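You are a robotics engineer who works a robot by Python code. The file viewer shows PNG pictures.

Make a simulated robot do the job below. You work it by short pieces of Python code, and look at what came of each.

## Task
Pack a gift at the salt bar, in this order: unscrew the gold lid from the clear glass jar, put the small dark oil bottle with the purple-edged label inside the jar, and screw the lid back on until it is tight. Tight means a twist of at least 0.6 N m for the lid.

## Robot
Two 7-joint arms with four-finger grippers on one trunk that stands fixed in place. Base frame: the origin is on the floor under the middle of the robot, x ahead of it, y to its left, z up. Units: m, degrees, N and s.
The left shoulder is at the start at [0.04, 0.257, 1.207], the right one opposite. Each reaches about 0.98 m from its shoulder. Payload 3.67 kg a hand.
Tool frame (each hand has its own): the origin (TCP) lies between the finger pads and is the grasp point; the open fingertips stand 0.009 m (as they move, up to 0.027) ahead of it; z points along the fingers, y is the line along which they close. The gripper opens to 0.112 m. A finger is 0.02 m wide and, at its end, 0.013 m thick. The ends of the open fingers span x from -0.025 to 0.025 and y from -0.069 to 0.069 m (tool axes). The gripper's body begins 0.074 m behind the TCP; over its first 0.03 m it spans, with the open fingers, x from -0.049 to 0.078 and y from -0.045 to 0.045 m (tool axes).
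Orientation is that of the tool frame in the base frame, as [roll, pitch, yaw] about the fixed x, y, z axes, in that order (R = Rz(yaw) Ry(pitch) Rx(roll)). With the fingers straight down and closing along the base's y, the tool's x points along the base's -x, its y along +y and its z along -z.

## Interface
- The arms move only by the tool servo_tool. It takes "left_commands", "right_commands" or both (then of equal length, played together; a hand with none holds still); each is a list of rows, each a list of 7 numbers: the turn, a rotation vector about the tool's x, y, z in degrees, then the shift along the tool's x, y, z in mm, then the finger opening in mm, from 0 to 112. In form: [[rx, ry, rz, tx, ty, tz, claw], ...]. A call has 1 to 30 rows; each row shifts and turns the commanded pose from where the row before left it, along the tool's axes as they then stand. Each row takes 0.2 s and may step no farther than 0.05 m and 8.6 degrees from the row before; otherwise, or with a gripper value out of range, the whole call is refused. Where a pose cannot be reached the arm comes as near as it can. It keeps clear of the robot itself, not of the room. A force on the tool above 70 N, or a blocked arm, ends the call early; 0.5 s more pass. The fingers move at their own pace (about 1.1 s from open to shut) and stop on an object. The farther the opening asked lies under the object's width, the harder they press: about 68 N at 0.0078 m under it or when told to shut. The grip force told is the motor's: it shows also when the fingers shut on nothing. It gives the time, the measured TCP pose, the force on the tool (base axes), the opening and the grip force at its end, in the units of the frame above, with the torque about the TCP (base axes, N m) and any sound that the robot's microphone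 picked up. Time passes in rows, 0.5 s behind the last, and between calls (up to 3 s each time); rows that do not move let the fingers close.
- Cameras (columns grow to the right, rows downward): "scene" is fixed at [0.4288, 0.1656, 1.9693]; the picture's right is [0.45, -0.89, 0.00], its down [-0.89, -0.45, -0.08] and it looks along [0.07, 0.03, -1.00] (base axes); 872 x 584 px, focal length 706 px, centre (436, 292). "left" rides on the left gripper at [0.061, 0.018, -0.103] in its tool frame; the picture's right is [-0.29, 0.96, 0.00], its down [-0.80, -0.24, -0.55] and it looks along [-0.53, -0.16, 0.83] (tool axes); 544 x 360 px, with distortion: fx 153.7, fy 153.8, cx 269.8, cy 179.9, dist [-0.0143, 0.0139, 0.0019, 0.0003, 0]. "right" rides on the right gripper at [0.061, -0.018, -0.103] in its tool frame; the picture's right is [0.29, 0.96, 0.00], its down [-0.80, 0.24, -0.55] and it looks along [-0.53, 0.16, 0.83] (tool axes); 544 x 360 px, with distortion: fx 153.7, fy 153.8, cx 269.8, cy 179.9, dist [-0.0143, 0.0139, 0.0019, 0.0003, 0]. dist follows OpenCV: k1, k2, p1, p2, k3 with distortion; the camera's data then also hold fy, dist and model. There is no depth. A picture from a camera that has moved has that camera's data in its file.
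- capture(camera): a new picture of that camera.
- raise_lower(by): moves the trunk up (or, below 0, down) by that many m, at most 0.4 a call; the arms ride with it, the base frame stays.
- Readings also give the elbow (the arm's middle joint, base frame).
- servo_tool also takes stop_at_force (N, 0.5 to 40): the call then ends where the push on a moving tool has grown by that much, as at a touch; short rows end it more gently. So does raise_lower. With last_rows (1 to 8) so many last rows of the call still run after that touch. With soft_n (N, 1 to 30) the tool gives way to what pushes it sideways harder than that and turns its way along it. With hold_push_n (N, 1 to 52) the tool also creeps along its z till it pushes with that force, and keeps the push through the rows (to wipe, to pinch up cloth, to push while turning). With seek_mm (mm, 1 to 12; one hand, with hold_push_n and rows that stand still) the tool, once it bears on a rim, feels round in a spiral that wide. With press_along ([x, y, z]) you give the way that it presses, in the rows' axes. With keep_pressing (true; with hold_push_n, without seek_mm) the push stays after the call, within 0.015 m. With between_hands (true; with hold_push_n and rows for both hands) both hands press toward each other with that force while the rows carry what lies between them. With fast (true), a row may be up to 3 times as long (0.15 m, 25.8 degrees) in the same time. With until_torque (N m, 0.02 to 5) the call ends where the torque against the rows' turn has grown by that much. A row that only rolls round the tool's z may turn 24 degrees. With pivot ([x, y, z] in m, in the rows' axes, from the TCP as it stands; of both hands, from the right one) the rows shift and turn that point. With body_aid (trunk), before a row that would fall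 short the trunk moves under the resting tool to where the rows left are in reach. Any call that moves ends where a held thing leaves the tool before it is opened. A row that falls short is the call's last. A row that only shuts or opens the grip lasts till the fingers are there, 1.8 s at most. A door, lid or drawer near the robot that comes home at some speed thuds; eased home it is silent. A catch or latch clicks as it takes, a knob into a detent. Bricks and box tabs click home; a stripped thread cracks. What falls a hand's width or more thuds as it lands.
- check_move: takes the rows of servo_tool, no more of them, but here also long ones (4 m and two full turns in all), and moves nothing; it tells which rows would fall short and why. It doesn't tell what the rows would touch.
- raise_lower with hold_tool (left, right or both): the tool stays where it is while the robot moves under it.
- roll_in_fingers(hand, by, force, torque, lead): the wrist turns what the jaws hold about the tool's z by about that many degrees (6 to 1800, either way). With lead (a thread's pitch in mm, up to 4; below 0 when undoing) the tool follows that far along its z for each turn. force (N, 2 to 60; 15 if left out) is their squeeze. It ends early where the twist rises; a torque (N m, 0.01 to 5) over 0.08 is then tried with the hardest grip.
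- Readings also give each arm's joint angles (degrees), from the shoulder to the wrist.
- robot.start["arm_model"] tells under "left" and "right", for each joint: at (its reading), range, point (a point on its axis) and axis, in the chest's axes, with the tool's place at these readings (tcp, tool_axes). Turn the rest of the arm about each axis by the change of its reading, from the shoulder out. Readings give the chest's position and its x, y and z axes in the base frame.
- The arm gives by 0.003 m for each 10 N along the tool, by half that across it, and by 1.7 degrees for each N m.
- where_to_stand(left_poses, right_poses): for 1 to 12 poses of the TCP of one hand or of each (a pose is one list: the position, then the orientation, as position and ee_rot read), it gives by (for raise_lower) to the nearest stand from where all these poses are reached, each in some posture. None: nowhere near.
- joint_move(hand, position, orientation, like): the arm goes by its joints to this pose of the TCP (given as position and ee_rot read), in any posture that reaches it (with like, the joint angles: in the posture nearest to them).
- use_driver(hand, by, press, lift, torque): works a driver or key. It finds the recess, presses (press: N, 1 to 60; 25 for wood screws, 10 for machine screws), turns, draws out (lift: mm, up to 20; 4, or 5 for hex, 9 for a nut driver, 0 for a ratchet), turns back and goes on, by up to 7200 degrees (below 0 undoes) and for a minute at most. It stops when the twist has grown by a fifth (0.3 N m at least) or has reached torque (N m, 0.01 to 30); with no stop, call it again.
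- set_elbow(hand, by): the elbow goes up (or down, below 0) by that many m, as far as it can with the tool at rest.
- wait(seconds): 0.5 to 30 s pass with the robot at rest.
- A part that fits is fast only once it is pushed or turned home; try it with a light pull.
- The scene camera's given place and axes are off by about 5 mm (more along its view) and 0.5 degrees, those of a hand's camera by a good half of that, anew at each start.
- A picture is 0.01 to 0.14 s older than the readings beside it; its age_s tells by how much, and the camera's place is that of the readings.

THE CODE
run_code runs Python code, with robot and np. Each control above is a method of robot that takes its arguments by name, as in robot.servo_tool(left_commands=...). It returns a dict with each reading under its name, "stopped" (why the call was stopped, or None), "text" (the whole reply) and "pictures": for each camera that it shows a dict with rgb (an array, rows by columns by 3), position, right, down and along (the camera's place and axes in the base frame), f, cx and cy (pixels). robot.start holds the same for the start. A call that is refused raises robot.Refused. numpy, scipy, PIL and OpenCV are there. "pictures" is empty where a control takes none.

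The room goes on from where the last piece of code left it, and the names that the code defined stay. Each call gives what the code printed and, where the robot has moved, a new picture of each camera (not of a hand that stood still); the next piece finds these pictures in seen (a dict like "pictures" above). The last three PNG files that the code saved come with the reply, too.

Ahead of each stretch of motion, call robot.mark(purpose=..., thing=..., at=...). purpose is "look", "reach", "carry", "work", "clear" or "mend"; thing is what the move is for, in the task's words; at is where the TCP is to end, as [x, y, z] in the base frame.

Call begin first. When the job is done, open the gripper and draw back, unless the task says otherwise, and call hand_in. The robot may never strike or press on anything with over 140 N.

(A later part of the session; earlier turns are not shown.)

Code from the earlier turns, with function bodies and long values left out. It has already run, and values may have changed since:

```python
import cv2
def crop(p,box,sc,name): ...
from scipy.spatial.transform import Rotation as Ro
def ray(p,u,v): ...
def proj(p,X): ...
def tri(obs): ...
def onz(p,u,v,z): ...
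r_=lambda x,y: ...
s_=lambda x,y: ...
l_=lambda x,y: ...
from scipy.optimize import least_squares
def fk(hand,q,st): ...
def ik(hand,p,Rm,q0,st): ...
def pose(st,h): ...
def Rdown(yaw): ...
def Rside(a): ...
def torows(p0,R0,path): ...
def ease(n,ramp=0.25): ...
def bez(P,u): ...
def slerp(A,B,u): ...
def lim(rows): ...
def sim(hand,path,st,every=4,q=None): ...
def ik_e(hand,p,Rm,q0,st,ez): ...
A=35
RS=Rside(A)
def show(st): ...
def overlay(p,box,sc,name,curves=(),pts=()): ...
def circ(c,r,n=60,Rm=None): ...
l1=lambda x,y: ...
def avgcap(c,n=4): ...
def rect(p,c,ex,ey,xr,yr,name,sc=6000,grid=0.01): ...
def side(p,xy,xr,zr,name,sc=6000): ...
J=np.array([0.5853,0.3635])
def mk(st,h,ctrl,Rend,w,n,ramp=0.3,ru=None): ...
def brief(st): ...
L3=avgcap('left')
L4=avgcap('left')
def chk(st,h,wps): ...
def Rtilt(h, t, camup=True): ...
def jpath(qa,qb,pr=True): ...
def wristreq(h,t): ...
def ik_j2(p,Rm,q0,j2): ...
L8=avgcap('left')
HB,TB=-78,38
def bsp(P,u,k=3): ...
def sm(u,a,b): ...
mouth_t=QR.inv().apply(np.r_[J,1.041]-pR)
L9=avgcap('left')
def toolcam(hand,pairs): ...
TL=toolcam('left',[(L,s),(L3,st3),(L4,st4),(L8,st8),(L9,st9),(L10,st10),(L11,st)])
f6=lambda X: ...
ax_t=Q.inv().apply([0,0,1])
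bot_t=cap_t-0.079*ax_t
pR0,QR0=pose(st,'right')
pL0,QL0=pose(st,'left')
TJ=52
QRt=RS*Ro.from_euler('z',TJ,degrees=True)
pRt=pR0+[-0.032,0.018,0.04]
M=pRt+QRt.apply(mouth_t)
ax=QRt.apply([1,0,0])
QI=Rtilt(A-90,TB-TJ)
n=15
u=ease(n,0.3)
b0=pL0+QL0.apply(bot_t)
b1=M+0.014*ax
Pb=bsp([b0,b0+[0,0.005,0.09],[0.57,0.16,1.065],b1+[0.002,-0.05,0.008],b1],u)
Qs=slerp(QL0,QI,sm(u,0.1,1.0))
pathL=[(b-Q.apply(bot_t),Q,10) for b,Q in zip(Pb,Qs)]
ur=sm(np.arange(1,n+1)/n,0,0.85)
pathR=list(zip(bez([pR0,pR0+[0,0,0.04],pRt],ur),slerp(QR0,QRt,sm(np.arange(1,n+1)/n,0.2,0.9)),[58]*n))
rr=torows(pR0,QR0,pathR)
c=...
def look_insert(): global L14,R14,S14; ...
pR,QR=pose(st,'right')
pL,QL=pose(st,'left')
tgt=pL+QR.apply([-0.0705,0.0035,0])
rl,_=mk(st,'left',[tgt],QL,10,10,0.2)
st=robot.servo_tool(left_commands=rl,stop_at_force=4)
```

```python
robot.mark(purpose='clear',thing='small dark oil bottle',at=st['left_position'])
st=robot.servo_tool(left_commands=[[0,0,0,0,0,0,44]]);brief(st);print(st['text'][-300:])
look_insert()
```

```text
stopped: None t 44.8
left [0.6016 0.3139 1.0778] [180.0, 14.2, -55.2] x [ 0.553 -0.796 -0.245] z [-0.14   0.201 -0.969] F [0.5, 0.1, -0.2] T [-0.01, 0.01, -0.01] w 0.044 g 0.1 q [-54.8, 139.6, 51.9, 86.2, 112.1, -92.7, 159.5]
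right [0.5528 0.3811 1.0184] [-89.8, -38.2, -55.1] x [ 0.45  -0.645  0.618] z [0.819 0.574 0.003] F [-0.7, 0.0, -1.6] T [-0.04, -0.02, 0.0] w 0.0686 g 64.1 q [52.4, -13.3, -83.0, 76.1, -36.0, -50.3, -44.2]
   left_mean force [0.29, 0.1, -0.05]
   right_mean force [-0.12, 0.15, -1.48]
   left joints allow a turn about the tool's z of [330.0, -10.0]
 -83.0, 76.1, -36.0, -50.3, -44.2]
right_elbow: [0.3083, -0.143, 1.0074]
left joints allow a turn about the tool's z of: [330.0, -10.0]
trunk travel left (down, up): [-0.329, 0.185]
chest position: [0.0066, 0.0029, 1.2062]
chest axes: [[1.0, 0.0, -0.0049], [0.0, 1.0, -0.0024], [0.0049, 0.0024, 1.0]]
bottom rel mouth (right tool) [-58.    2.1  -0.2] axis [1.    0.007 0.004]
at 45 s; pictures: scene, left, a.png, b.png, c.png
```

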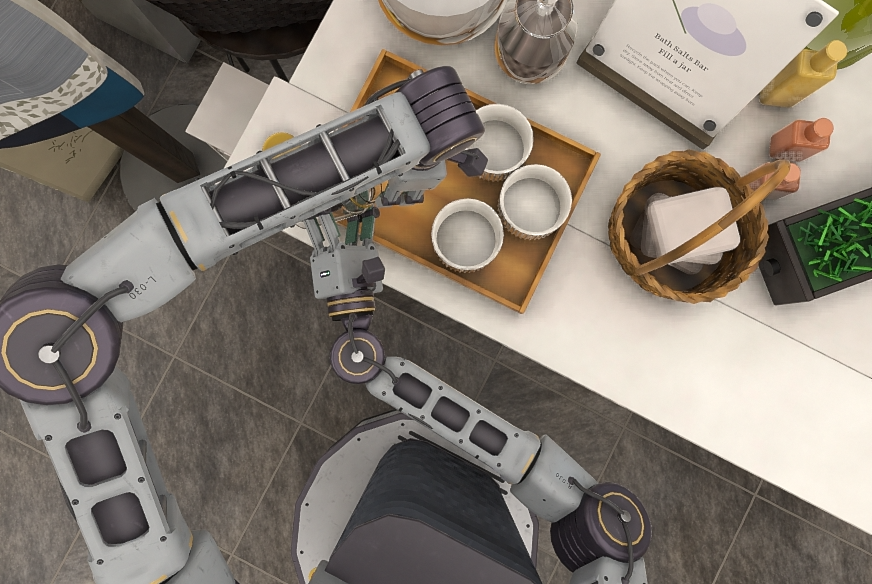

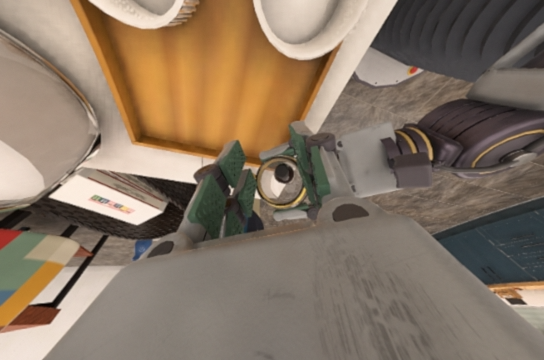

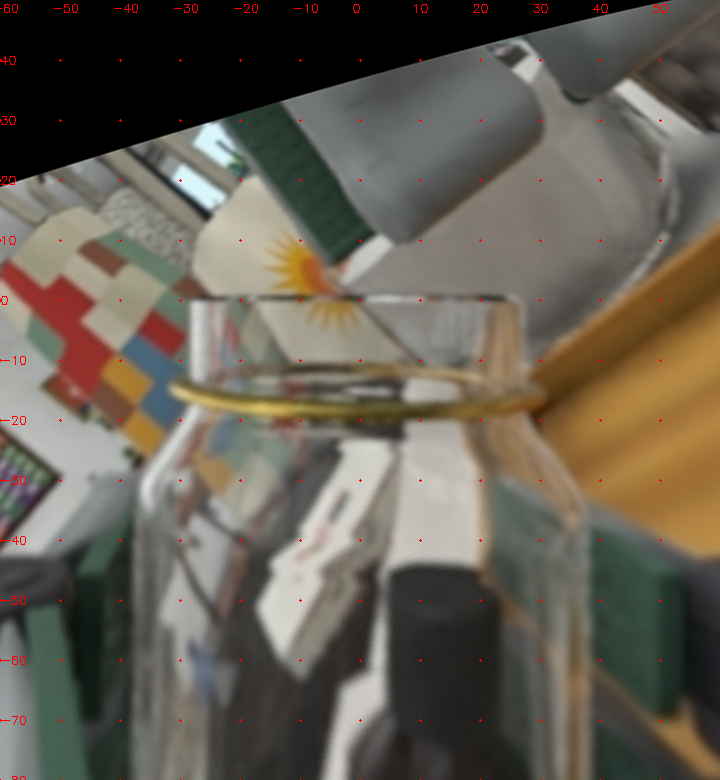

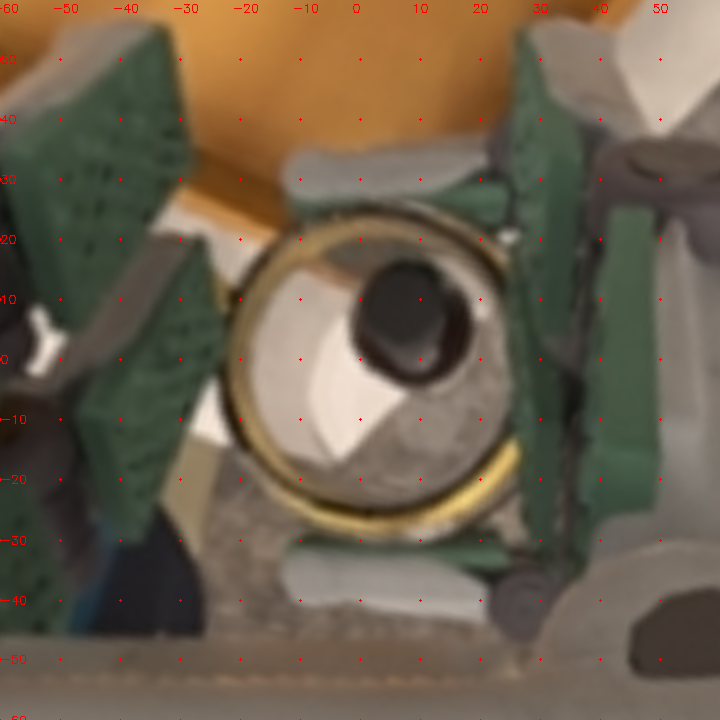

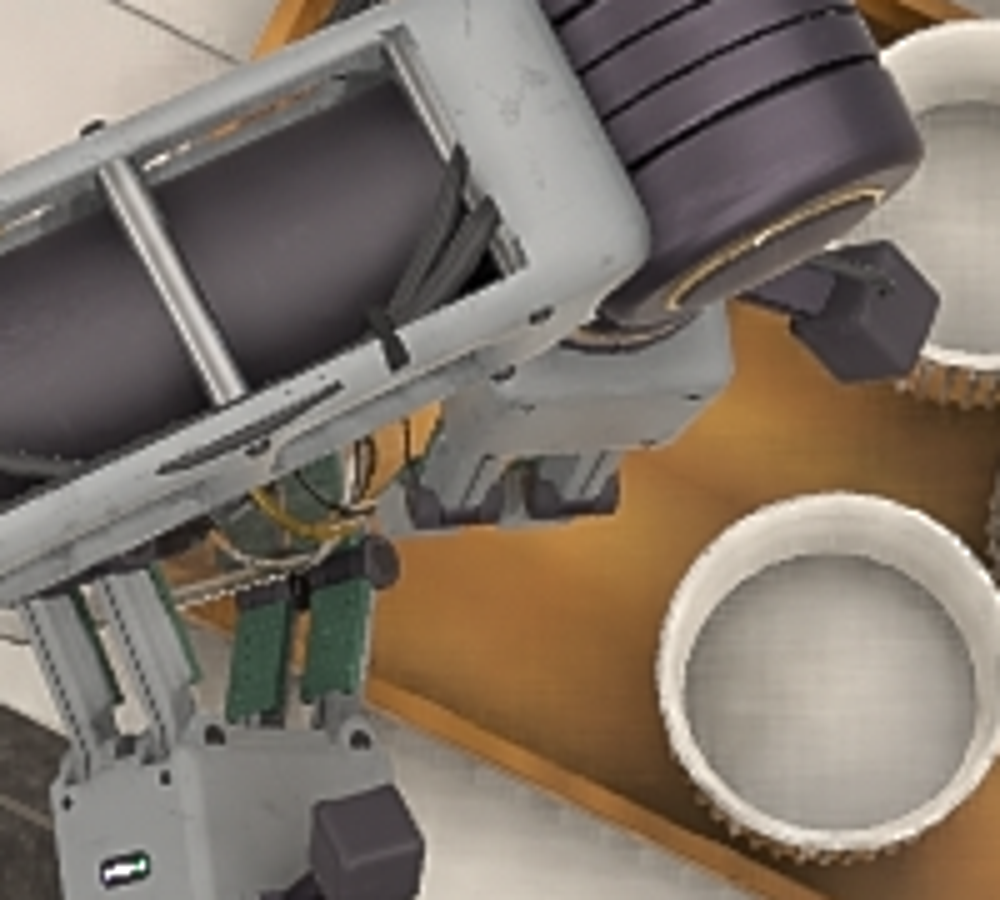

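```python
pR,QR=pose(st,'right');pL,QL=pose(st,'left')
LG=np.array([0.587,0.5137,0.9272]);QG=Rdown(142.3)
n=20;u=ease(n,0.25);tt=np.arange(1,n+1)/n
Ps=bsp([pL,pL+[0.008,-0.012,0.045],[0.60,0.33,1.155],[0.588,0.50,1.15],[*LG[:2],1.08],LG+[0,0,0.02]],u)
pathL=list(zip(Ps,slerp(QL,QG,sm(u,0.05,0.7)),44+(74-44)*sm(u,0.15,0.6)))
endR=pR0+[0,0,0.003]
pathR=list(zip(bez([pR,pR0+[0,0,0.04],endR],sm(tt,0.15,0.95)),slerp(QR,QR0,sm(tt,0.12,0.68)),[58]*n))
rl=torows(pL,QL,pathL);rr=torows(pR,QR,pathR);print(lim(rl),lim(rr))
from scipy.spatial.distance import cdist
jar=np.vstack([np.c_[[x]*24,circ([0,0,0],r,24)[:,:2]] for x,r in [(-0.072,.035),(-0.05,.035),(-0.025,.055),(0,.055),(0.025,.055),(0.045,.03),(0.061,.027)]])
mins=[]
for (a,Qa,w),(b,Qb,_) in zip(pathL,pathR):
    fing=np.array([[x,sy*(w/2000+t),z] for x in (-.025,0,.025) for sy in (1,-1) for t in (0,.013) for z in (.027,0,-.03,-.07)]+[[.08,.018,-.1],[.06,.018,-.09],[-.06,0,-.1]])
    Jp=b+Qb.apply(jar);m=cdist(a+Qa.apply(fing),Jp).min();mins.append(m);print(a.round(3),round(m,3),Jp[:24,2].min().round(3),Jp[:24,0].min().round(3))
c=robot.check_move(left_commands=rl,right_commands=rr);print(c['text'])
if c['text'].startswith('every') and min(mins[2:])>0.02:
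    robot.mark(purpose='reach',thing='gold lid',at=[float(v) for v in LG])
    st=robot.servo_tool(left_commands=rl,right_commands=rr);brief(st)
    L15=avgcap('left');rect(L15,[*LG[:2],0.9135],[0,-1,0],[1,0,0],(-0.07,0.07),(-0.06,0.06),'b.png',6000)
```

```text
(20, np.float64(3.1), np.float64(25.5)) (20, np.float64(6.8), np.float64(5.4))
[0.602 0.313 1.082] 0.008 0.946 0.489
[0.604 0.311 1.093] 0.017 0.946 0.489
[0.606 0.31  1.111] 0.029 0.946 0.489
[0.605 0.319 1.131] 0.04 0.945 0.491
[0.602 0.34  1.143] 0.042 0.943 0.494
[0.599 0.365 1.148] 0.041 0.94 0.499
[0.596 0.39  1.15 ] 0.039 0.939 0.505
[0.594 0.416 1.149] 0.036 0.937 0.513
[0.592 0.441 1.146] 0.037 0.936 0.521
[0.59  0.465 1.138] 0.042 0.935 0.529
[0.589 0.486 1.125] 0.05 0.934 0.536
[0.588 0.5   1.104] 0.05 0.932 0.542
[0.587 0.507 1.079] 0.041 0.928 0.545
[0.587 0.51  1.054] 0.036 0.924 0.547
[0.587 0.512 1.029] 0.039 0.92 0.548
[0.587 0.513 1.003] 0.04 0.916 0.548
[0.587 0.514 0.981] 0.04 0.913 0.548
[0.587 0.514 0.963] 0.04 0.911 0.548
[0.587 0.514 0.951] 0.04 0.911 0.548
[0.587 0.514 0.947] 0.04 0.911 0.548
every row is in reach
stopped: None t 49.3
left [0.5865 0.5126 0.9469] [-179.7, -0.1, -37.3] x [ 0.795 -0.606  0.002] z [ 0.005  0.003 -1.   ] F [-0.2, -0.3, 0.3] T [0.03, 0.0, -0.01] w 0.0731 g 0.2 q [-51.5, 119.5, 31.9, 85.2, 110.7, -69.1, 154.2]
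right [0.5834 0.3645 0.9831] [-130.5, -89.7, -14.4] x [ 0.005 -0.001  1.   ] z [ 0.818  0.575 -0.003] F [0.0, 1.0, -1.6] T [0.03, 0.0, -0.01] w 0.0686 g 64.9 q [65.5, -11.3, -97.5, 72.2, -29.7, -52.5, -78.1]
   left joints allow a turn about the tool's z of [320.0, -20.0]
   right joints allow a turn about the tool's z of [100.0, -120.0]
at 49 s; pictures: scene, right, left, b.png
```

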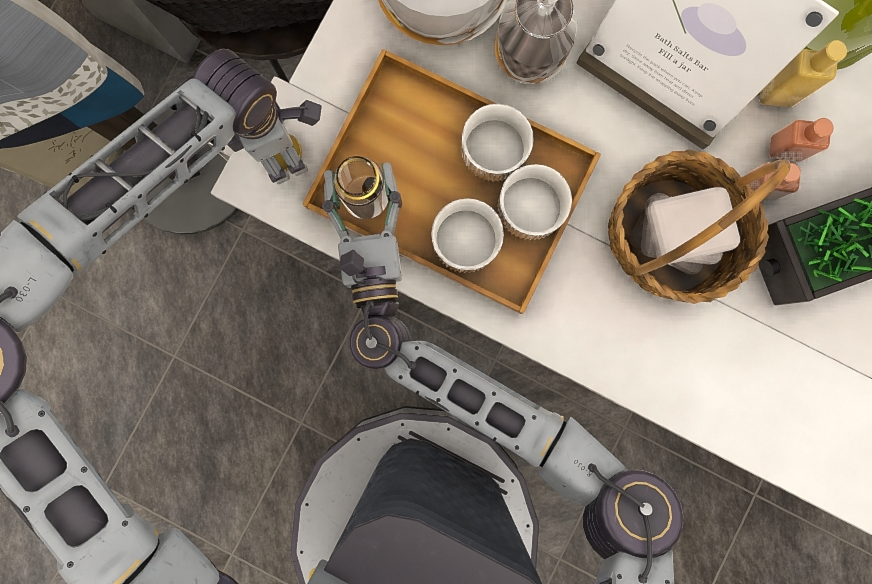

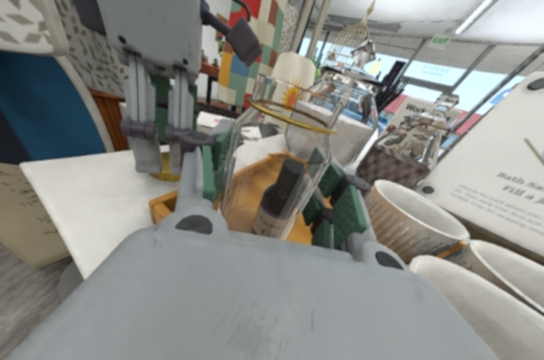

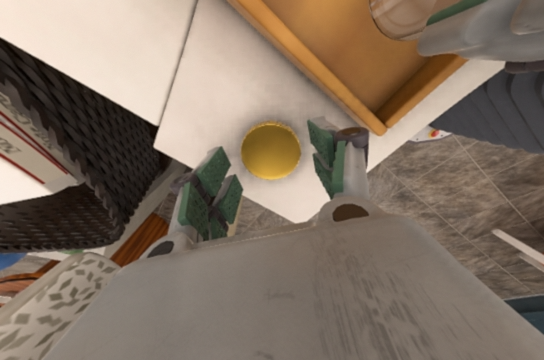

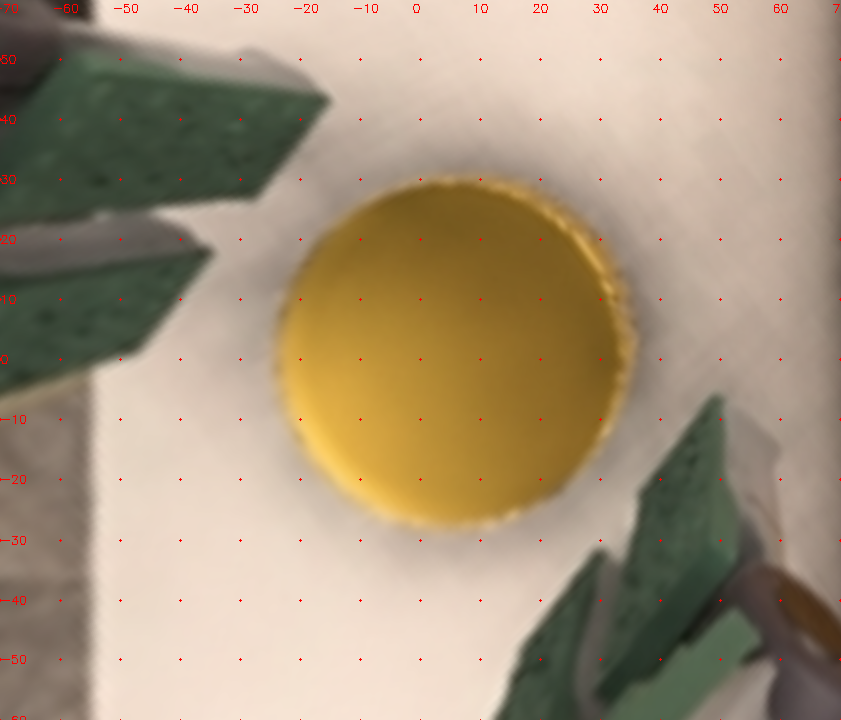

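```python
def lid_in_tool(pic,z):
    hsv=cv2.cvtColor(cv2.resize(np.asarray(pic['rgb']).astype(np.uint8),None,fx=4,fy=4,interpolation=cv2.INTER_CUBIC),cv2.COLOR_RGB2HSV).astype(float)
    from scipy.ndimage import map_coordinates as mc
    pts=[]
    for a in np.radians(np.r_[110:285:5]):
        rs=np.arange(0.018,0.04,0.0001);X=np.c_[rs*np.cos(a),rs*np.sin(a),rs*0+z];uv=(proj(TL,X)+.5)*4-.5
        h,sa=[mc(hsv[...,k],[uv[:,1],uv[:,0]],order=1) for k in (0,1)]
        bad=np.where(~((sa>105)&(h>12)&(h<32)))[0]
        if len(bad) and bad[0]>0: pts.append(X[bad[0],:2])
    pts=np.array(pts);r=least_squares(lambda c:np.linalg.norm(pts-c,axis=1)-0.0287,[0,0],loss='soft_l1',f_scale=0.0003)
    return (r.x*1000).round(2),round(np.std(r.fun)*1000,2)
for nm,pic,z in (('L3',L3,1.0851-1.0435),('L4',L4,0.0135),('L8',L8,0.0135),('L9',L9,0.0133),('L15',L15,0.0334)):print(nm,lid_in_tool(pic,z))
def rt(pic,z,name):
    c=dict(TL);c['rgb']=pic['rgb'];rect(c,[0,0,z],[0,1,0],[1,0,0],(-0.05,0.05),(-0.05,0.05),name,6000)
rt(L4,0.0135,'a.png');rt(L9,0.0133,'b.png');rt(L15,0.0334,'c.png')
```

```text
L3 (array([ 1.27, -0.28]), np.float64(1.09))
L4 (array([2.23, 1.21]), np.float64(0.51))
L8 (array([3.72, 0.84]), np.float64(0.35))
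L9 (array([4.14, 0.74]), np.float64(0.26))
L15 (array([2.21, 0.48]), np.float64(0.09))
at 49 s; pictures: a.png, b.png, c.png
```

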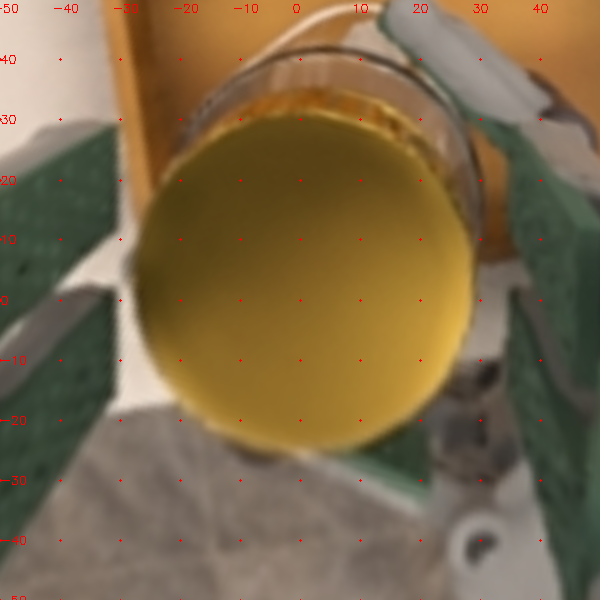

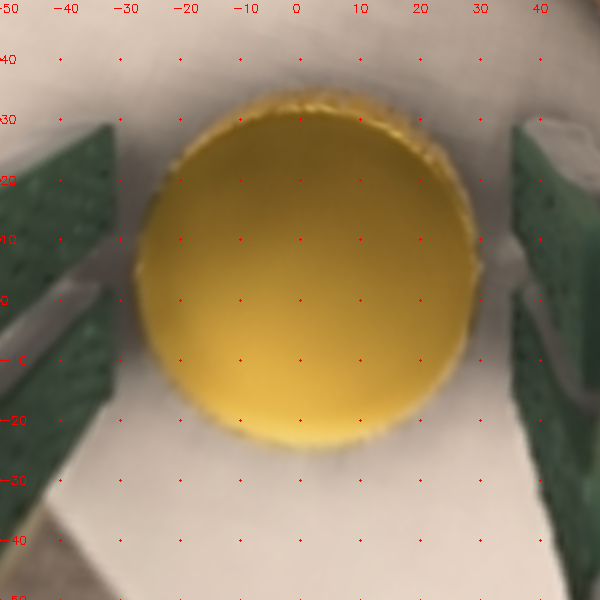

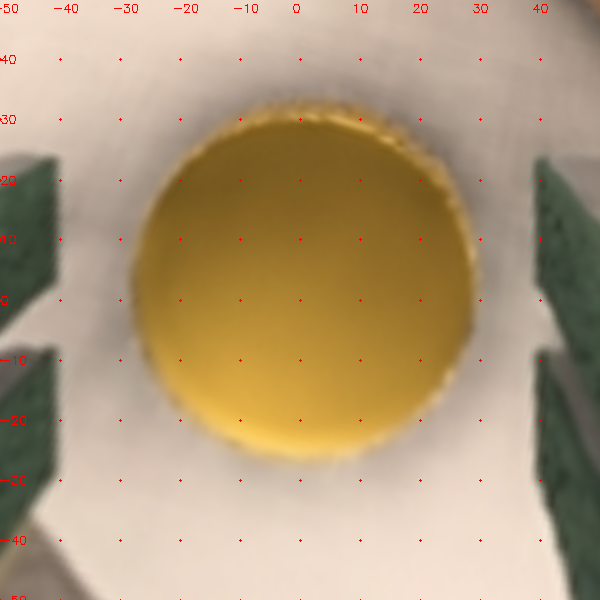

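```python
pL,QL=pose(st,'left')
rl,_=mk(st,'left',[[pL[0]+0.0002,pL[1],0.9274]],QG,[72,68,68,68],4,0.5)
rr,_=mk(st,'right',[pR0],pose(st,'right')[1],58,4,0.5)
robot.mark(purpose='reach',thing='gold lid',at=[float(v) for v in LG])
st=robot.servo_tool(left_commands=rl+[[0,0,0,0,0,0,47]],right_commands=rr+[[0,0,0,0,0,0,58]]);brief(st);st16=st
L16=avgcap('left');print(lid_in_tool(L16,0.0135+st['left_position'][2]-0.927))
if st['stopped'] is None and 0.056<st['left_width']<0.06:
    pL,QL=pose(st,'left');pR,QR=pose(st,'right')
    C=np.array([0.5851,0.3642])+(pR-pR0)[:2]
    rl,path=mk(st,'left',[[*pL[:2],1.03],[pL[0],pL[1]+0.008,1.11],[C[0],0.42,1.12],[*C,1.105],[*C,1.076]],QG,47,14)
    print(lim(rl),[p[0].round(3).tolist() for p in path])
    c=robot.check_move(left_commands=rl);print(c['text'])
    if c['text'].startswith('every'):
        robot.mark(purpose='carry',thing='gold lid',at=[*C,1.06])
        st=robot.servo_tool(left_commands=rl);brief(st)
        R17=avgcap('right');L17=avgcap('left');side(R17,J,(-0.07,0.07),(0.97,1.08),'a.png',7000);rt(L17,0.0135,'b.png')
```

```text
stopped: None t 51.2
left [0.5868 0.5128 0.9275] [179.9, -0.1, -38.0] x [ 0.788 -0.616  0.002] z [ 0.    -0.002 -1.   ] F [0.7, 0.7, -0.5] T [0.03, 0.01, -0.01] w 0.0581 g 64.4 q [-51.8, 121.6, 28.1, 84.6, 113.5, -65.4, 152.6]
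right [0.5832 0.3644 0.9801] [-129.5, -89.8, -15.4] x [ 0.003 -0.001  1.   ] z [ 0.818  0.575 -0.002] F [0.1, 0.4, -0.6] T [0.03, 0.07, 0.0] w 0.0686 g 64.2 q [65.2, -11.4, -97.6, 71.8, -30.1, -52.4, -77.7]
   left joints allow a turn about the tool's z of [320.0, -20.0]
   right joints allow a turn about the tool's z of [100.0, -120.0]
(array([3.37, 0.65]), np.float64(0.4))
(14, np.float64(0.0), np.float64(26.7)) [[0.587, 0.513, 0.932], [0.587, 0.513, 0.947], [0.587, 0.513, 0.968], [0.587, 0.512, 0.994], [0.587, 0.508, 1.02], [0.587, 0.501, 1.046], [0.586, 0.488, 1.069], [0.586, 0.468, 1.087], [0.586, 0.444, 1.099], [0.585, 0.418, 1.103], [0.585, 0.393, 1.101], [0.585, 0.373, 1.092], [0.585, 0.365, 1.081], [0.585, 0.364, 1.076]]
every row is in reach
stopped: None t 54.3
left [0.5847 0.3641 1.0781] [179.9, 0.1, -37.3] x [ 0.795 -0.606 -0.002] z [-0.002 -0.    -1.   ] F [1.0, 0.0, -0.9] T [-0.01, -0.01, 0.01] w 0.0581 g 64.2 q [-38.7, 131.7, 33.4, 94.5, 120.9, -76.1, 168.6]
right [0.5831 0.3646 0.9801] [-131.4, -89.7, -13.6] x [ 0.005 -0.001  1.   ] z [ 0.819  0.574 -0.003] F [0.6, 0.6, -2.3] T [-0.01, 0.01, -0.06] w 0.0686 g 64.5 q [65.2, -11.5, -97.6, 71.7, -30.1, -52.4, -77.7]
   left joints allow a turn about the tool's z of [340.0, -10.0]
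cam [0.4895 0.3194 1.0411] dist 0.10546302669656323 ex [ 0.41815602 -0.90837522  0.        ]
at 54 s; pictures: scene, right, left, a.png, b.png
```

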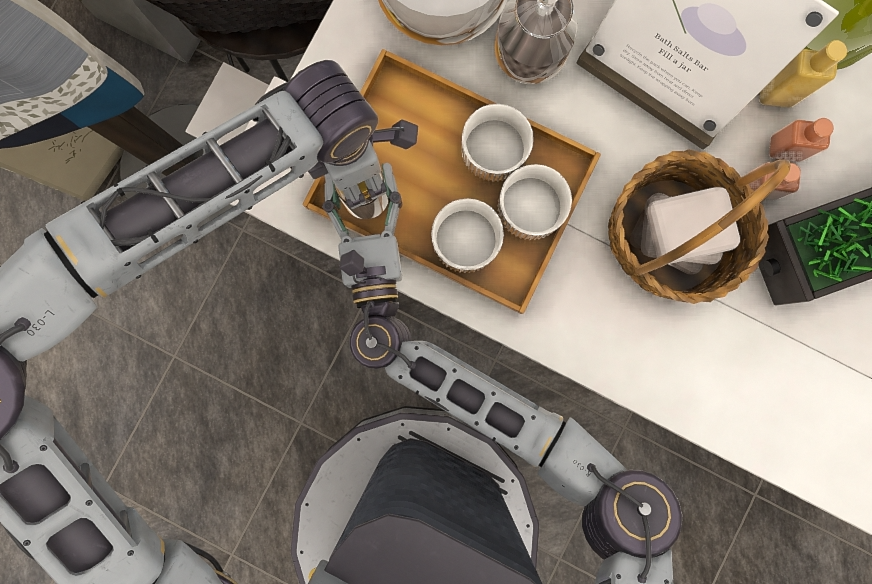

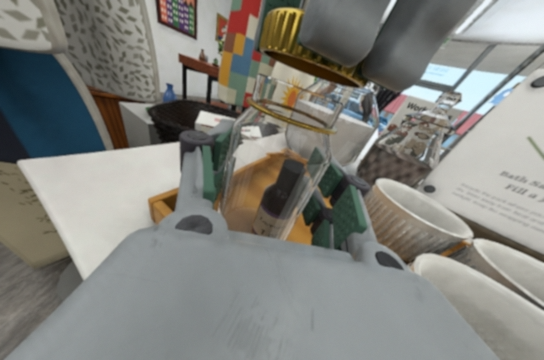

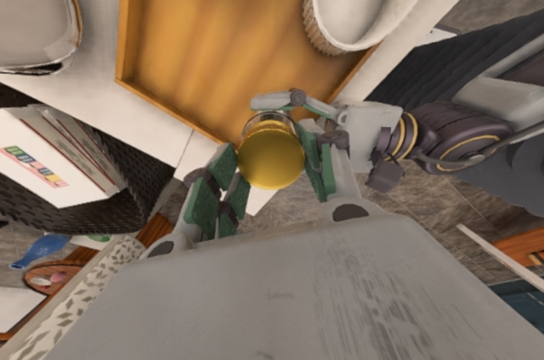

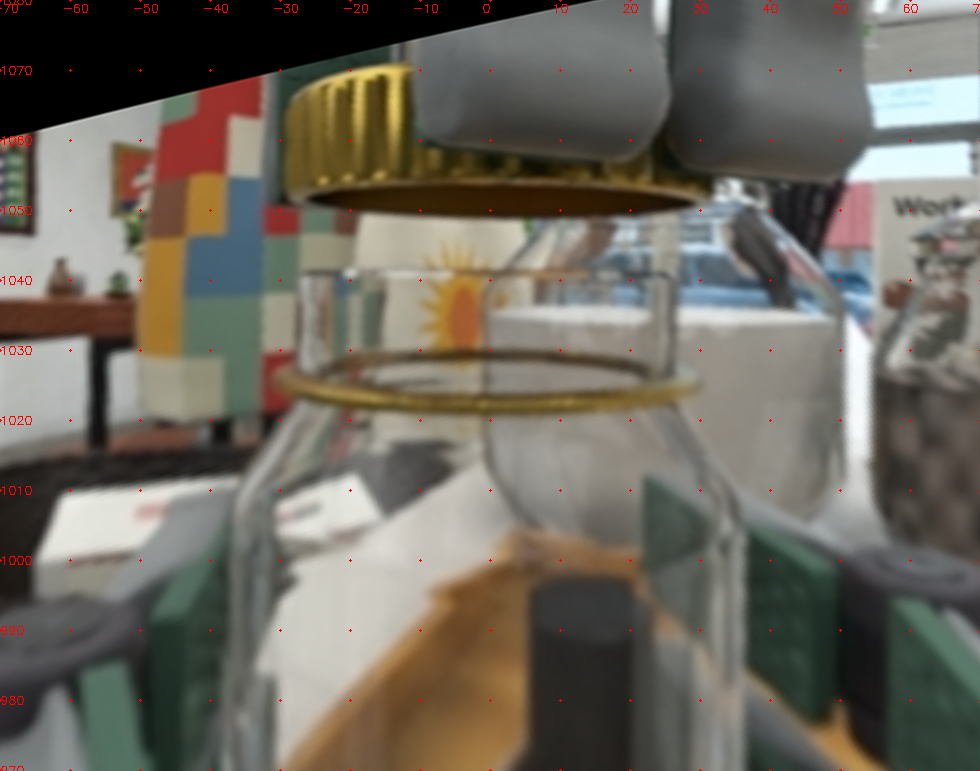

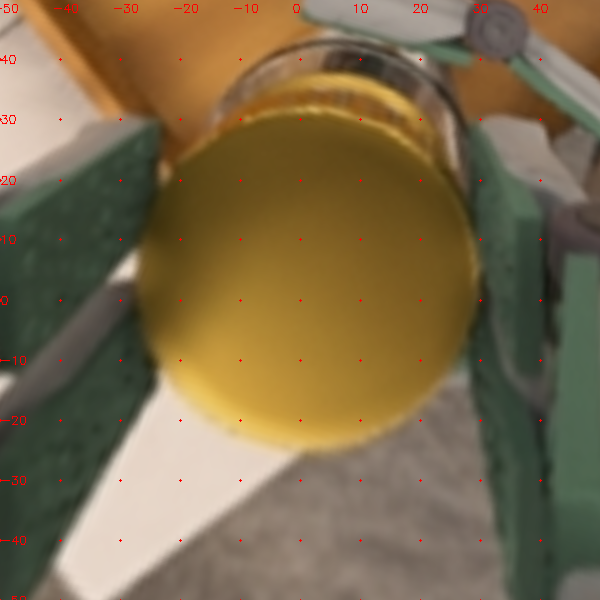

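```python
pL,QL=pose(st,'left');C=np.array([0.5846,0.3654])
zs=[1.075,1.072,1.069,1.066,1.064,1.062,1.0605,1.059,1.0575,1.056]
rl=torows(pL,QL,[(np.r_[pL[:2]+(C-pL[:2])*min(1,(i+1)/2),z],QL,47) for i,z in enumerate(zs)])
robot.mark(purpose='carry',thing='gold lid',at=[*C,1.06])
st=robot.servo_tool(left_commands=rl,stop_at_force=4);brief(st)
R18=avgcap('right');side(R18,J,(-0.07,0.07),(0.97,1.08),'a.png',7000)
```

```text
stopped: stopped in row 6 (left hand): the force on the tool changed by as much as was asked; the commanded pose now lies on the row's line, as far along as the tool got t 56.0
left [0.5861 0.367  1.0658] [179.9, 0.1, -37.3] x [ 0.795 -0.606 -0.002] z [-0.002 -0.    -1.   ] F [-0.8, -0.7, 0.2] T [0.03, 0.01, 0.02] w 0.0581 g 63.8 q [-39.4, 131.4, 33.0, 94.9, 120.3, -74.9, 168.6]
right [0.5823 0.3639 0.9791] [-123.8, -89.7, -21.2] x [ 0.005 -0.002  1.   ] z [ 0.819  0.574 -0.003] F [0.2, 0.3, -1.2] T [0.02, 0.03, -0.02] w 0.0686 g 64.2 q [65.2, -11.5, -97.7, 71.7, -30.2, -52.3, -77.6]
   left joints allow a turn about the tool's z of [340.0, -10.0]
   stopped in row 6 (left hand) the force on the tool changed by as much as was asked; the commanded pose now lies on the row's line, as far along as the tool got
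cam [0.4893 0.3191 1.04  ] dist 0.10577031719721751 ex [ 0.41977751 -0.90762704  0.        ]
at 56 s; pictures: scene, right, left, a.png
```

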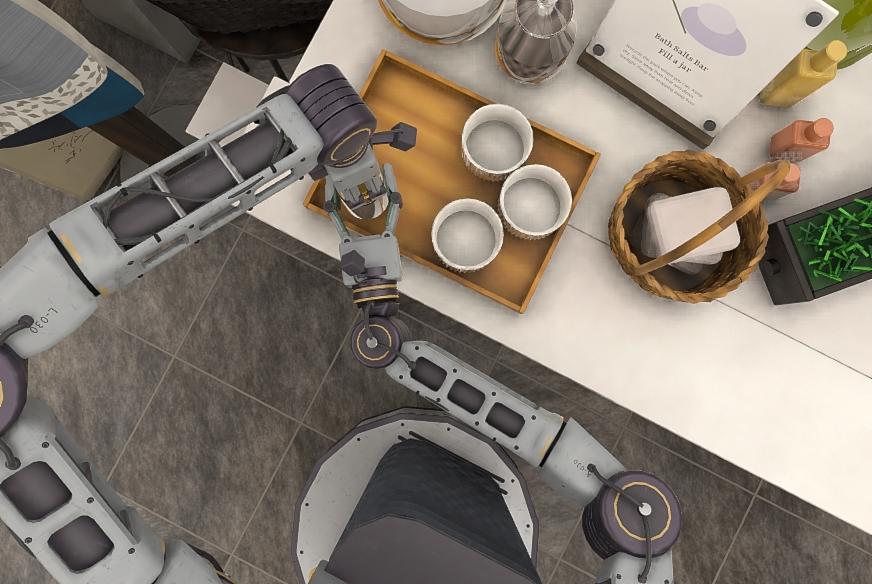

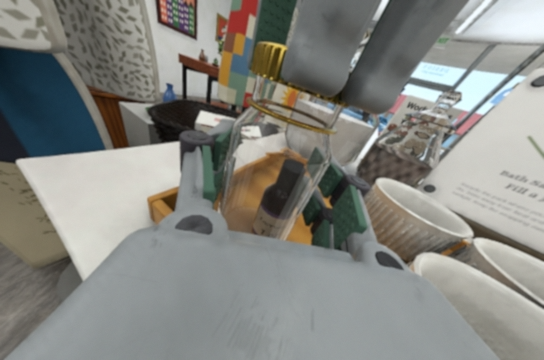

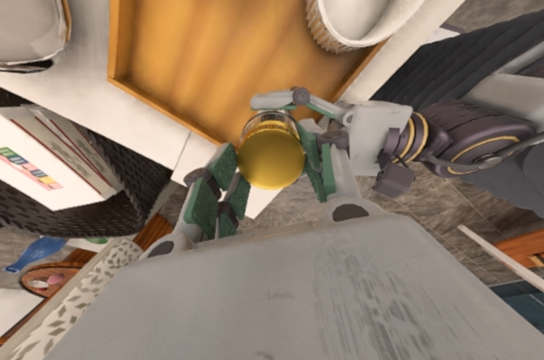

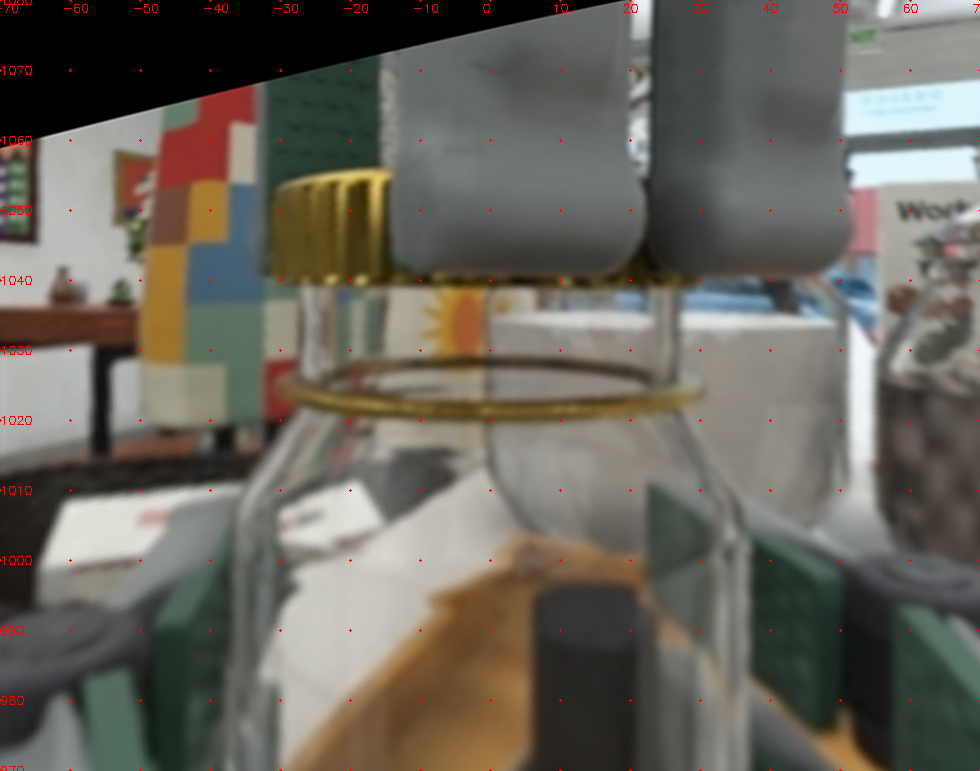

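```python
pL,QL=pose(st,'left');dxy=np.array([-0.0018,-0.0023])
wp=[(0.6,0.0005),(1,0.0005),(1,0.0),(1,-0.0015),(1,-0.003),(1,-0.0045),(1,-0.006),(1,-0.0075),(1,-0.009)]
rl=torows(pL,QL,[(pL+np.r_[dxy*f,z],QL,47) for f,z in wp])
st=robot.servo_tool(left_commands=rl,stop_at_force=5);brief(st)
print('rel',(pose(st,'left')[0]-pose(st,'right')[0]).round(4))
R18=avgcap('right');side(R18,J,(-0.07,0.07),(0.97,1.08),'a.png',7000)
```

```text
stopped: stopped in row 6 (left hand): the force on the tool changed by as much as was asked; the commanded pose now lies on the row's line, as far along as the tool got t 57.8
left [0.5838 0.3625 1.067 ] [179.9, 0.1, -37.3] x [ 0.795 -0.606 -0.002] z [-0.002 -0.    -1.   ] F [0.3, 0.4, -0.7] T [0.02, 0.01, 0.01] w 0.0581 g 64.1 q [-39.3, 131.5, 32.9, 95.3, 120.3, -74.8, 168.9]
right [0.5823 0.3644 0.9791] [-138.7, -89.8, -6.2] x [ 0.003 -0.     1.   ] z [ 0.818  0.575 -0.003] F [-0.6, -1.1, -0.8] T [0.01, -0.03, 0.01] w 0.0686 g 64.6 q [65.2, -11.6, -97.7, 71.5, -30.2, -52.3, -77.6]
   left joints allow a turn about the tool's z of [340.0, -10.0]
   stopped in row 6 (left hand) the force on the tool changed by as much as was asked; the commanded pose now lies on the row's line, as far along as the tool got
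rel [ 0.0015 -0.0019  0.0879]
cam [0.4895 0.3204 1.0401] dist 0.10504879818446286 ex [ 0.41028551 -0.91195713  0.        ]
at 58 s; pictures: scene, right, a.png
```

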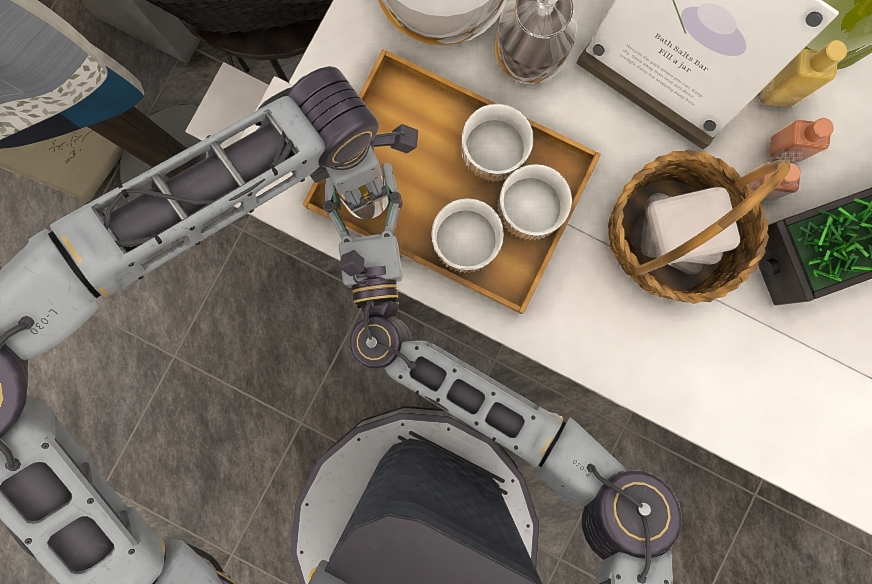

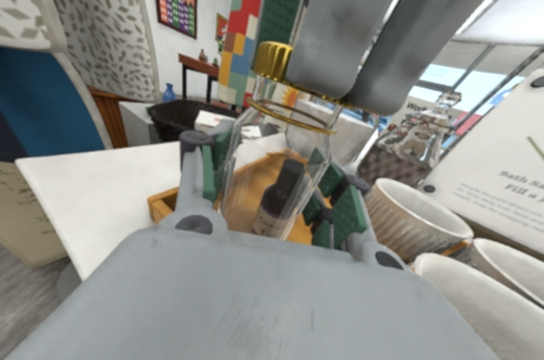

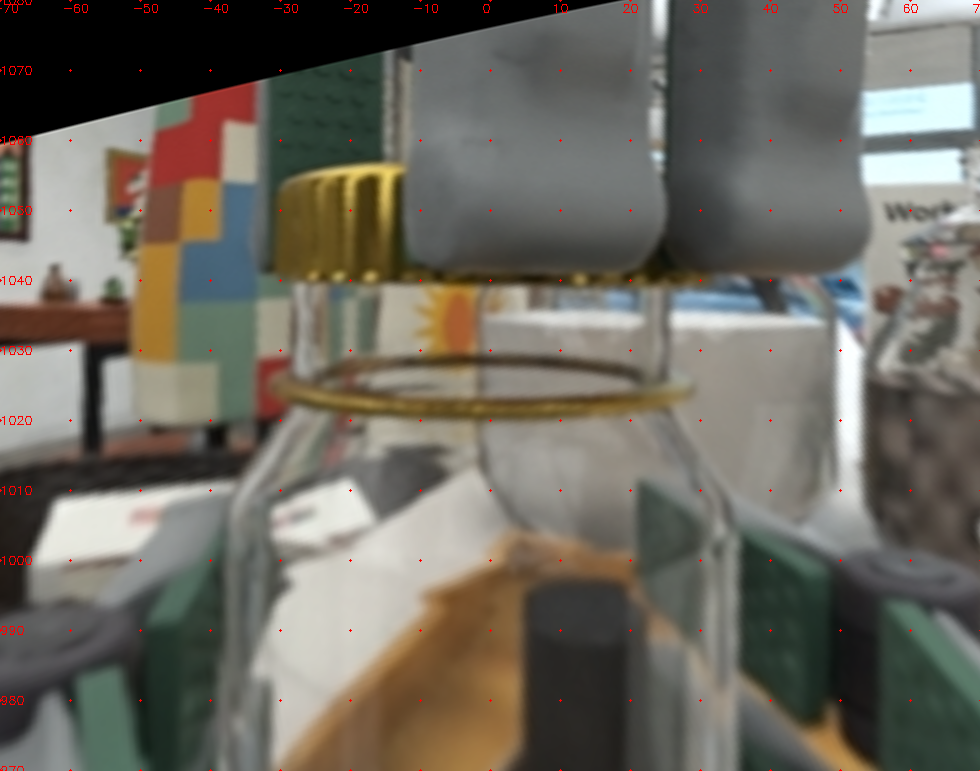

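```python
robot.mark(purpose='work',thing='gold lid',at=[0.5842,0.3648,1.06])
st=robot.servo_tool(left_commands=[[0,0,0,0,0,0,47]]*2,hold_push_n=6,seek_mm=4);brief(st);print(st['text'][:400])
print('rel',(pose(st,'left')[0]-pose(st,'right')[0]).round(4))
R18=avgcap('right');side(R18,J,(-0.07,0.07),(0.97,1.08),'a.png',7000)
```

```text
stopped: stopped in row 2 (left hand): it sank and bears again, or is held from two sides; the commanded pose is now the measured one t 62.0
left [0.5825 0.3658 1.059 ] [179.6, 0.0, -37.4] x [ 0.794 -0.607 -0.   ] z [-0.004 -0.006 -1.   ] F [2.1, -1.3, -0.7] T [-0.02, -0.08, 0.01] w 0.0581 g 63.7 q [-39.6, 131.1, 32.6, 95.4, 120.2, -74.1, 168.6]
right [0.5815 0.3636 0.9781] [-81.9, -89.7, -63.0] x [ 0.002 -0.005  1.   ] z [0.818 0.575 0.001] F [-2.4, 1.9, -0.3] T [0.01, -0.13, 0.0] w 0.0686 g 64.6 q [65.1, -11.6, -97.7, 71.6, -30.6, -52.4, -77.4]
   left_mean force [1.04, -0.08, 4.66]
   right_mean force [-0.83, 0.28, -1.57]
   left joints allow a turn about the tool's z of [340.0, -10.0]
   the left tool went since the first touch [0.0001, 0.0025, -0.0062]
   stopped in row 2 (left hand) it sank and bears again, or is held from two sides; the commanded pose is now the measured one
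time_s: 62.0
left_position: [0.5825, 0.3658, 1.059]
left_ee_rot: [179.6, 0.0, -37.4]
left_contact_force: [2.1, -1.3, -0.7]
left_mean force: [1.04, -0.08, 4.66]
left_torque: [-0.02, -0.08, 0.01]
left_width: 0.0581
left_grasp_force: 63.7
left_joint angles: [-39.6, 131.1, 32.6, 95.4, 120.2, -74.1, 168.6]
left_elbow: [0.2155, 0.5083, 1.3787]
right_position: [0.5815, 0.3636, 0.9781]
right_ee_rot: [-81.
rel [0.001  0.0022 0.0809]
cam [0.4886 0.3207 1.0399] dist 0.10574842788429535 ex [ 0.40473415 -0.9144344   0.        ]
at 62 s; pictures: scene, right, left, a.png
```

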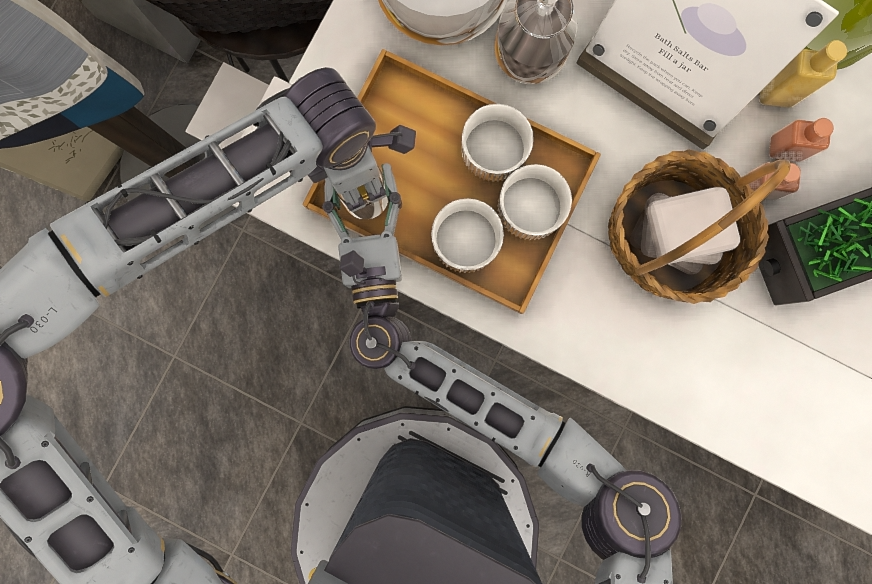

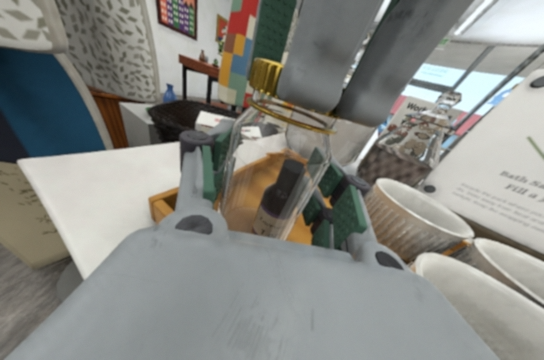

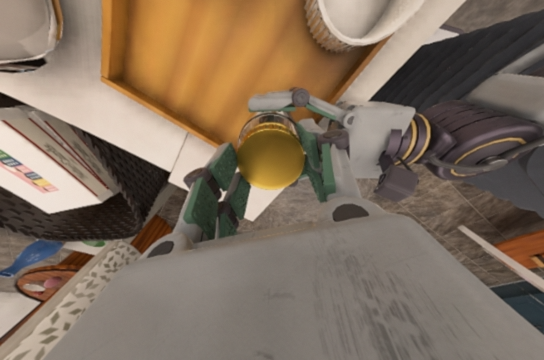

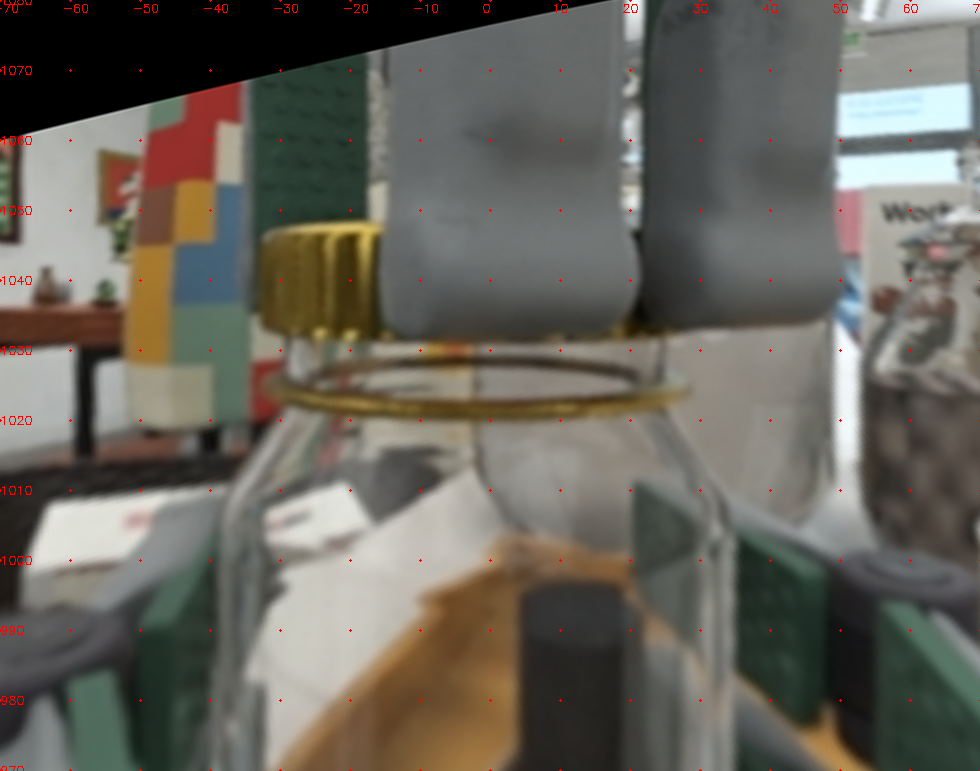

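```python
robot.mark(purpose='work',thing='gold lid',at=[0.583,0.365,1.056])
steps=[6,12,18]+[21]*8+[16,12,8];print(sum(steps))
st=robot.servo_tool(left_commands=[[0,0,a,0,0,0,47] for a in steps],hold_push_n=4,until_torque=0.4);brief(st)
print('rel',(pose(st,'left')[0]-pose(st,'right')[0]).round(4))
R19=avgcap('right');side(R19,J,(-0.07,0.07),(0.97,1.08),'a.png',7000)
```

```text
240
stopped: None t 66.6
left [0.5844 0.3662 1.0563] [179.8, 0.2, 82.6] x [ 0.129  0.992 -0.003] z [ 0.003 -0.004 -1.   ] F [2.3, -0.7, 2.2] T [0.11, -0.18, 0.06] w 0.0581 g 64.1 q [-51.8, 123.0, 50.8, 95.5, 109.1, -82.3, -67.1]
right [0.5817 0.3636 0.9782] [-174.8, -89.6, 29.7] x [0.006 0.003 1.   ] z [ 0.82   0.572 -0.007] F [-2.1, -0.5, -1.3] T [-0.15, -0.07, -0.09] w 0.0686 g 64.0 q [65.2, -11.7, -97.7, 71.5, -30.0, -52.4, -77.9]
   left joints allow a turn about the tool's z of [100.0, -250.0]
rel [0.0027 0.0026 0.0781]
cam [0.488  0.321  1.0407] dist 0.10617692781390885 ex [ 0.40027528 -0.91639495  0.        ]
at 67 s; pictures: scene, right, left, a.png
```

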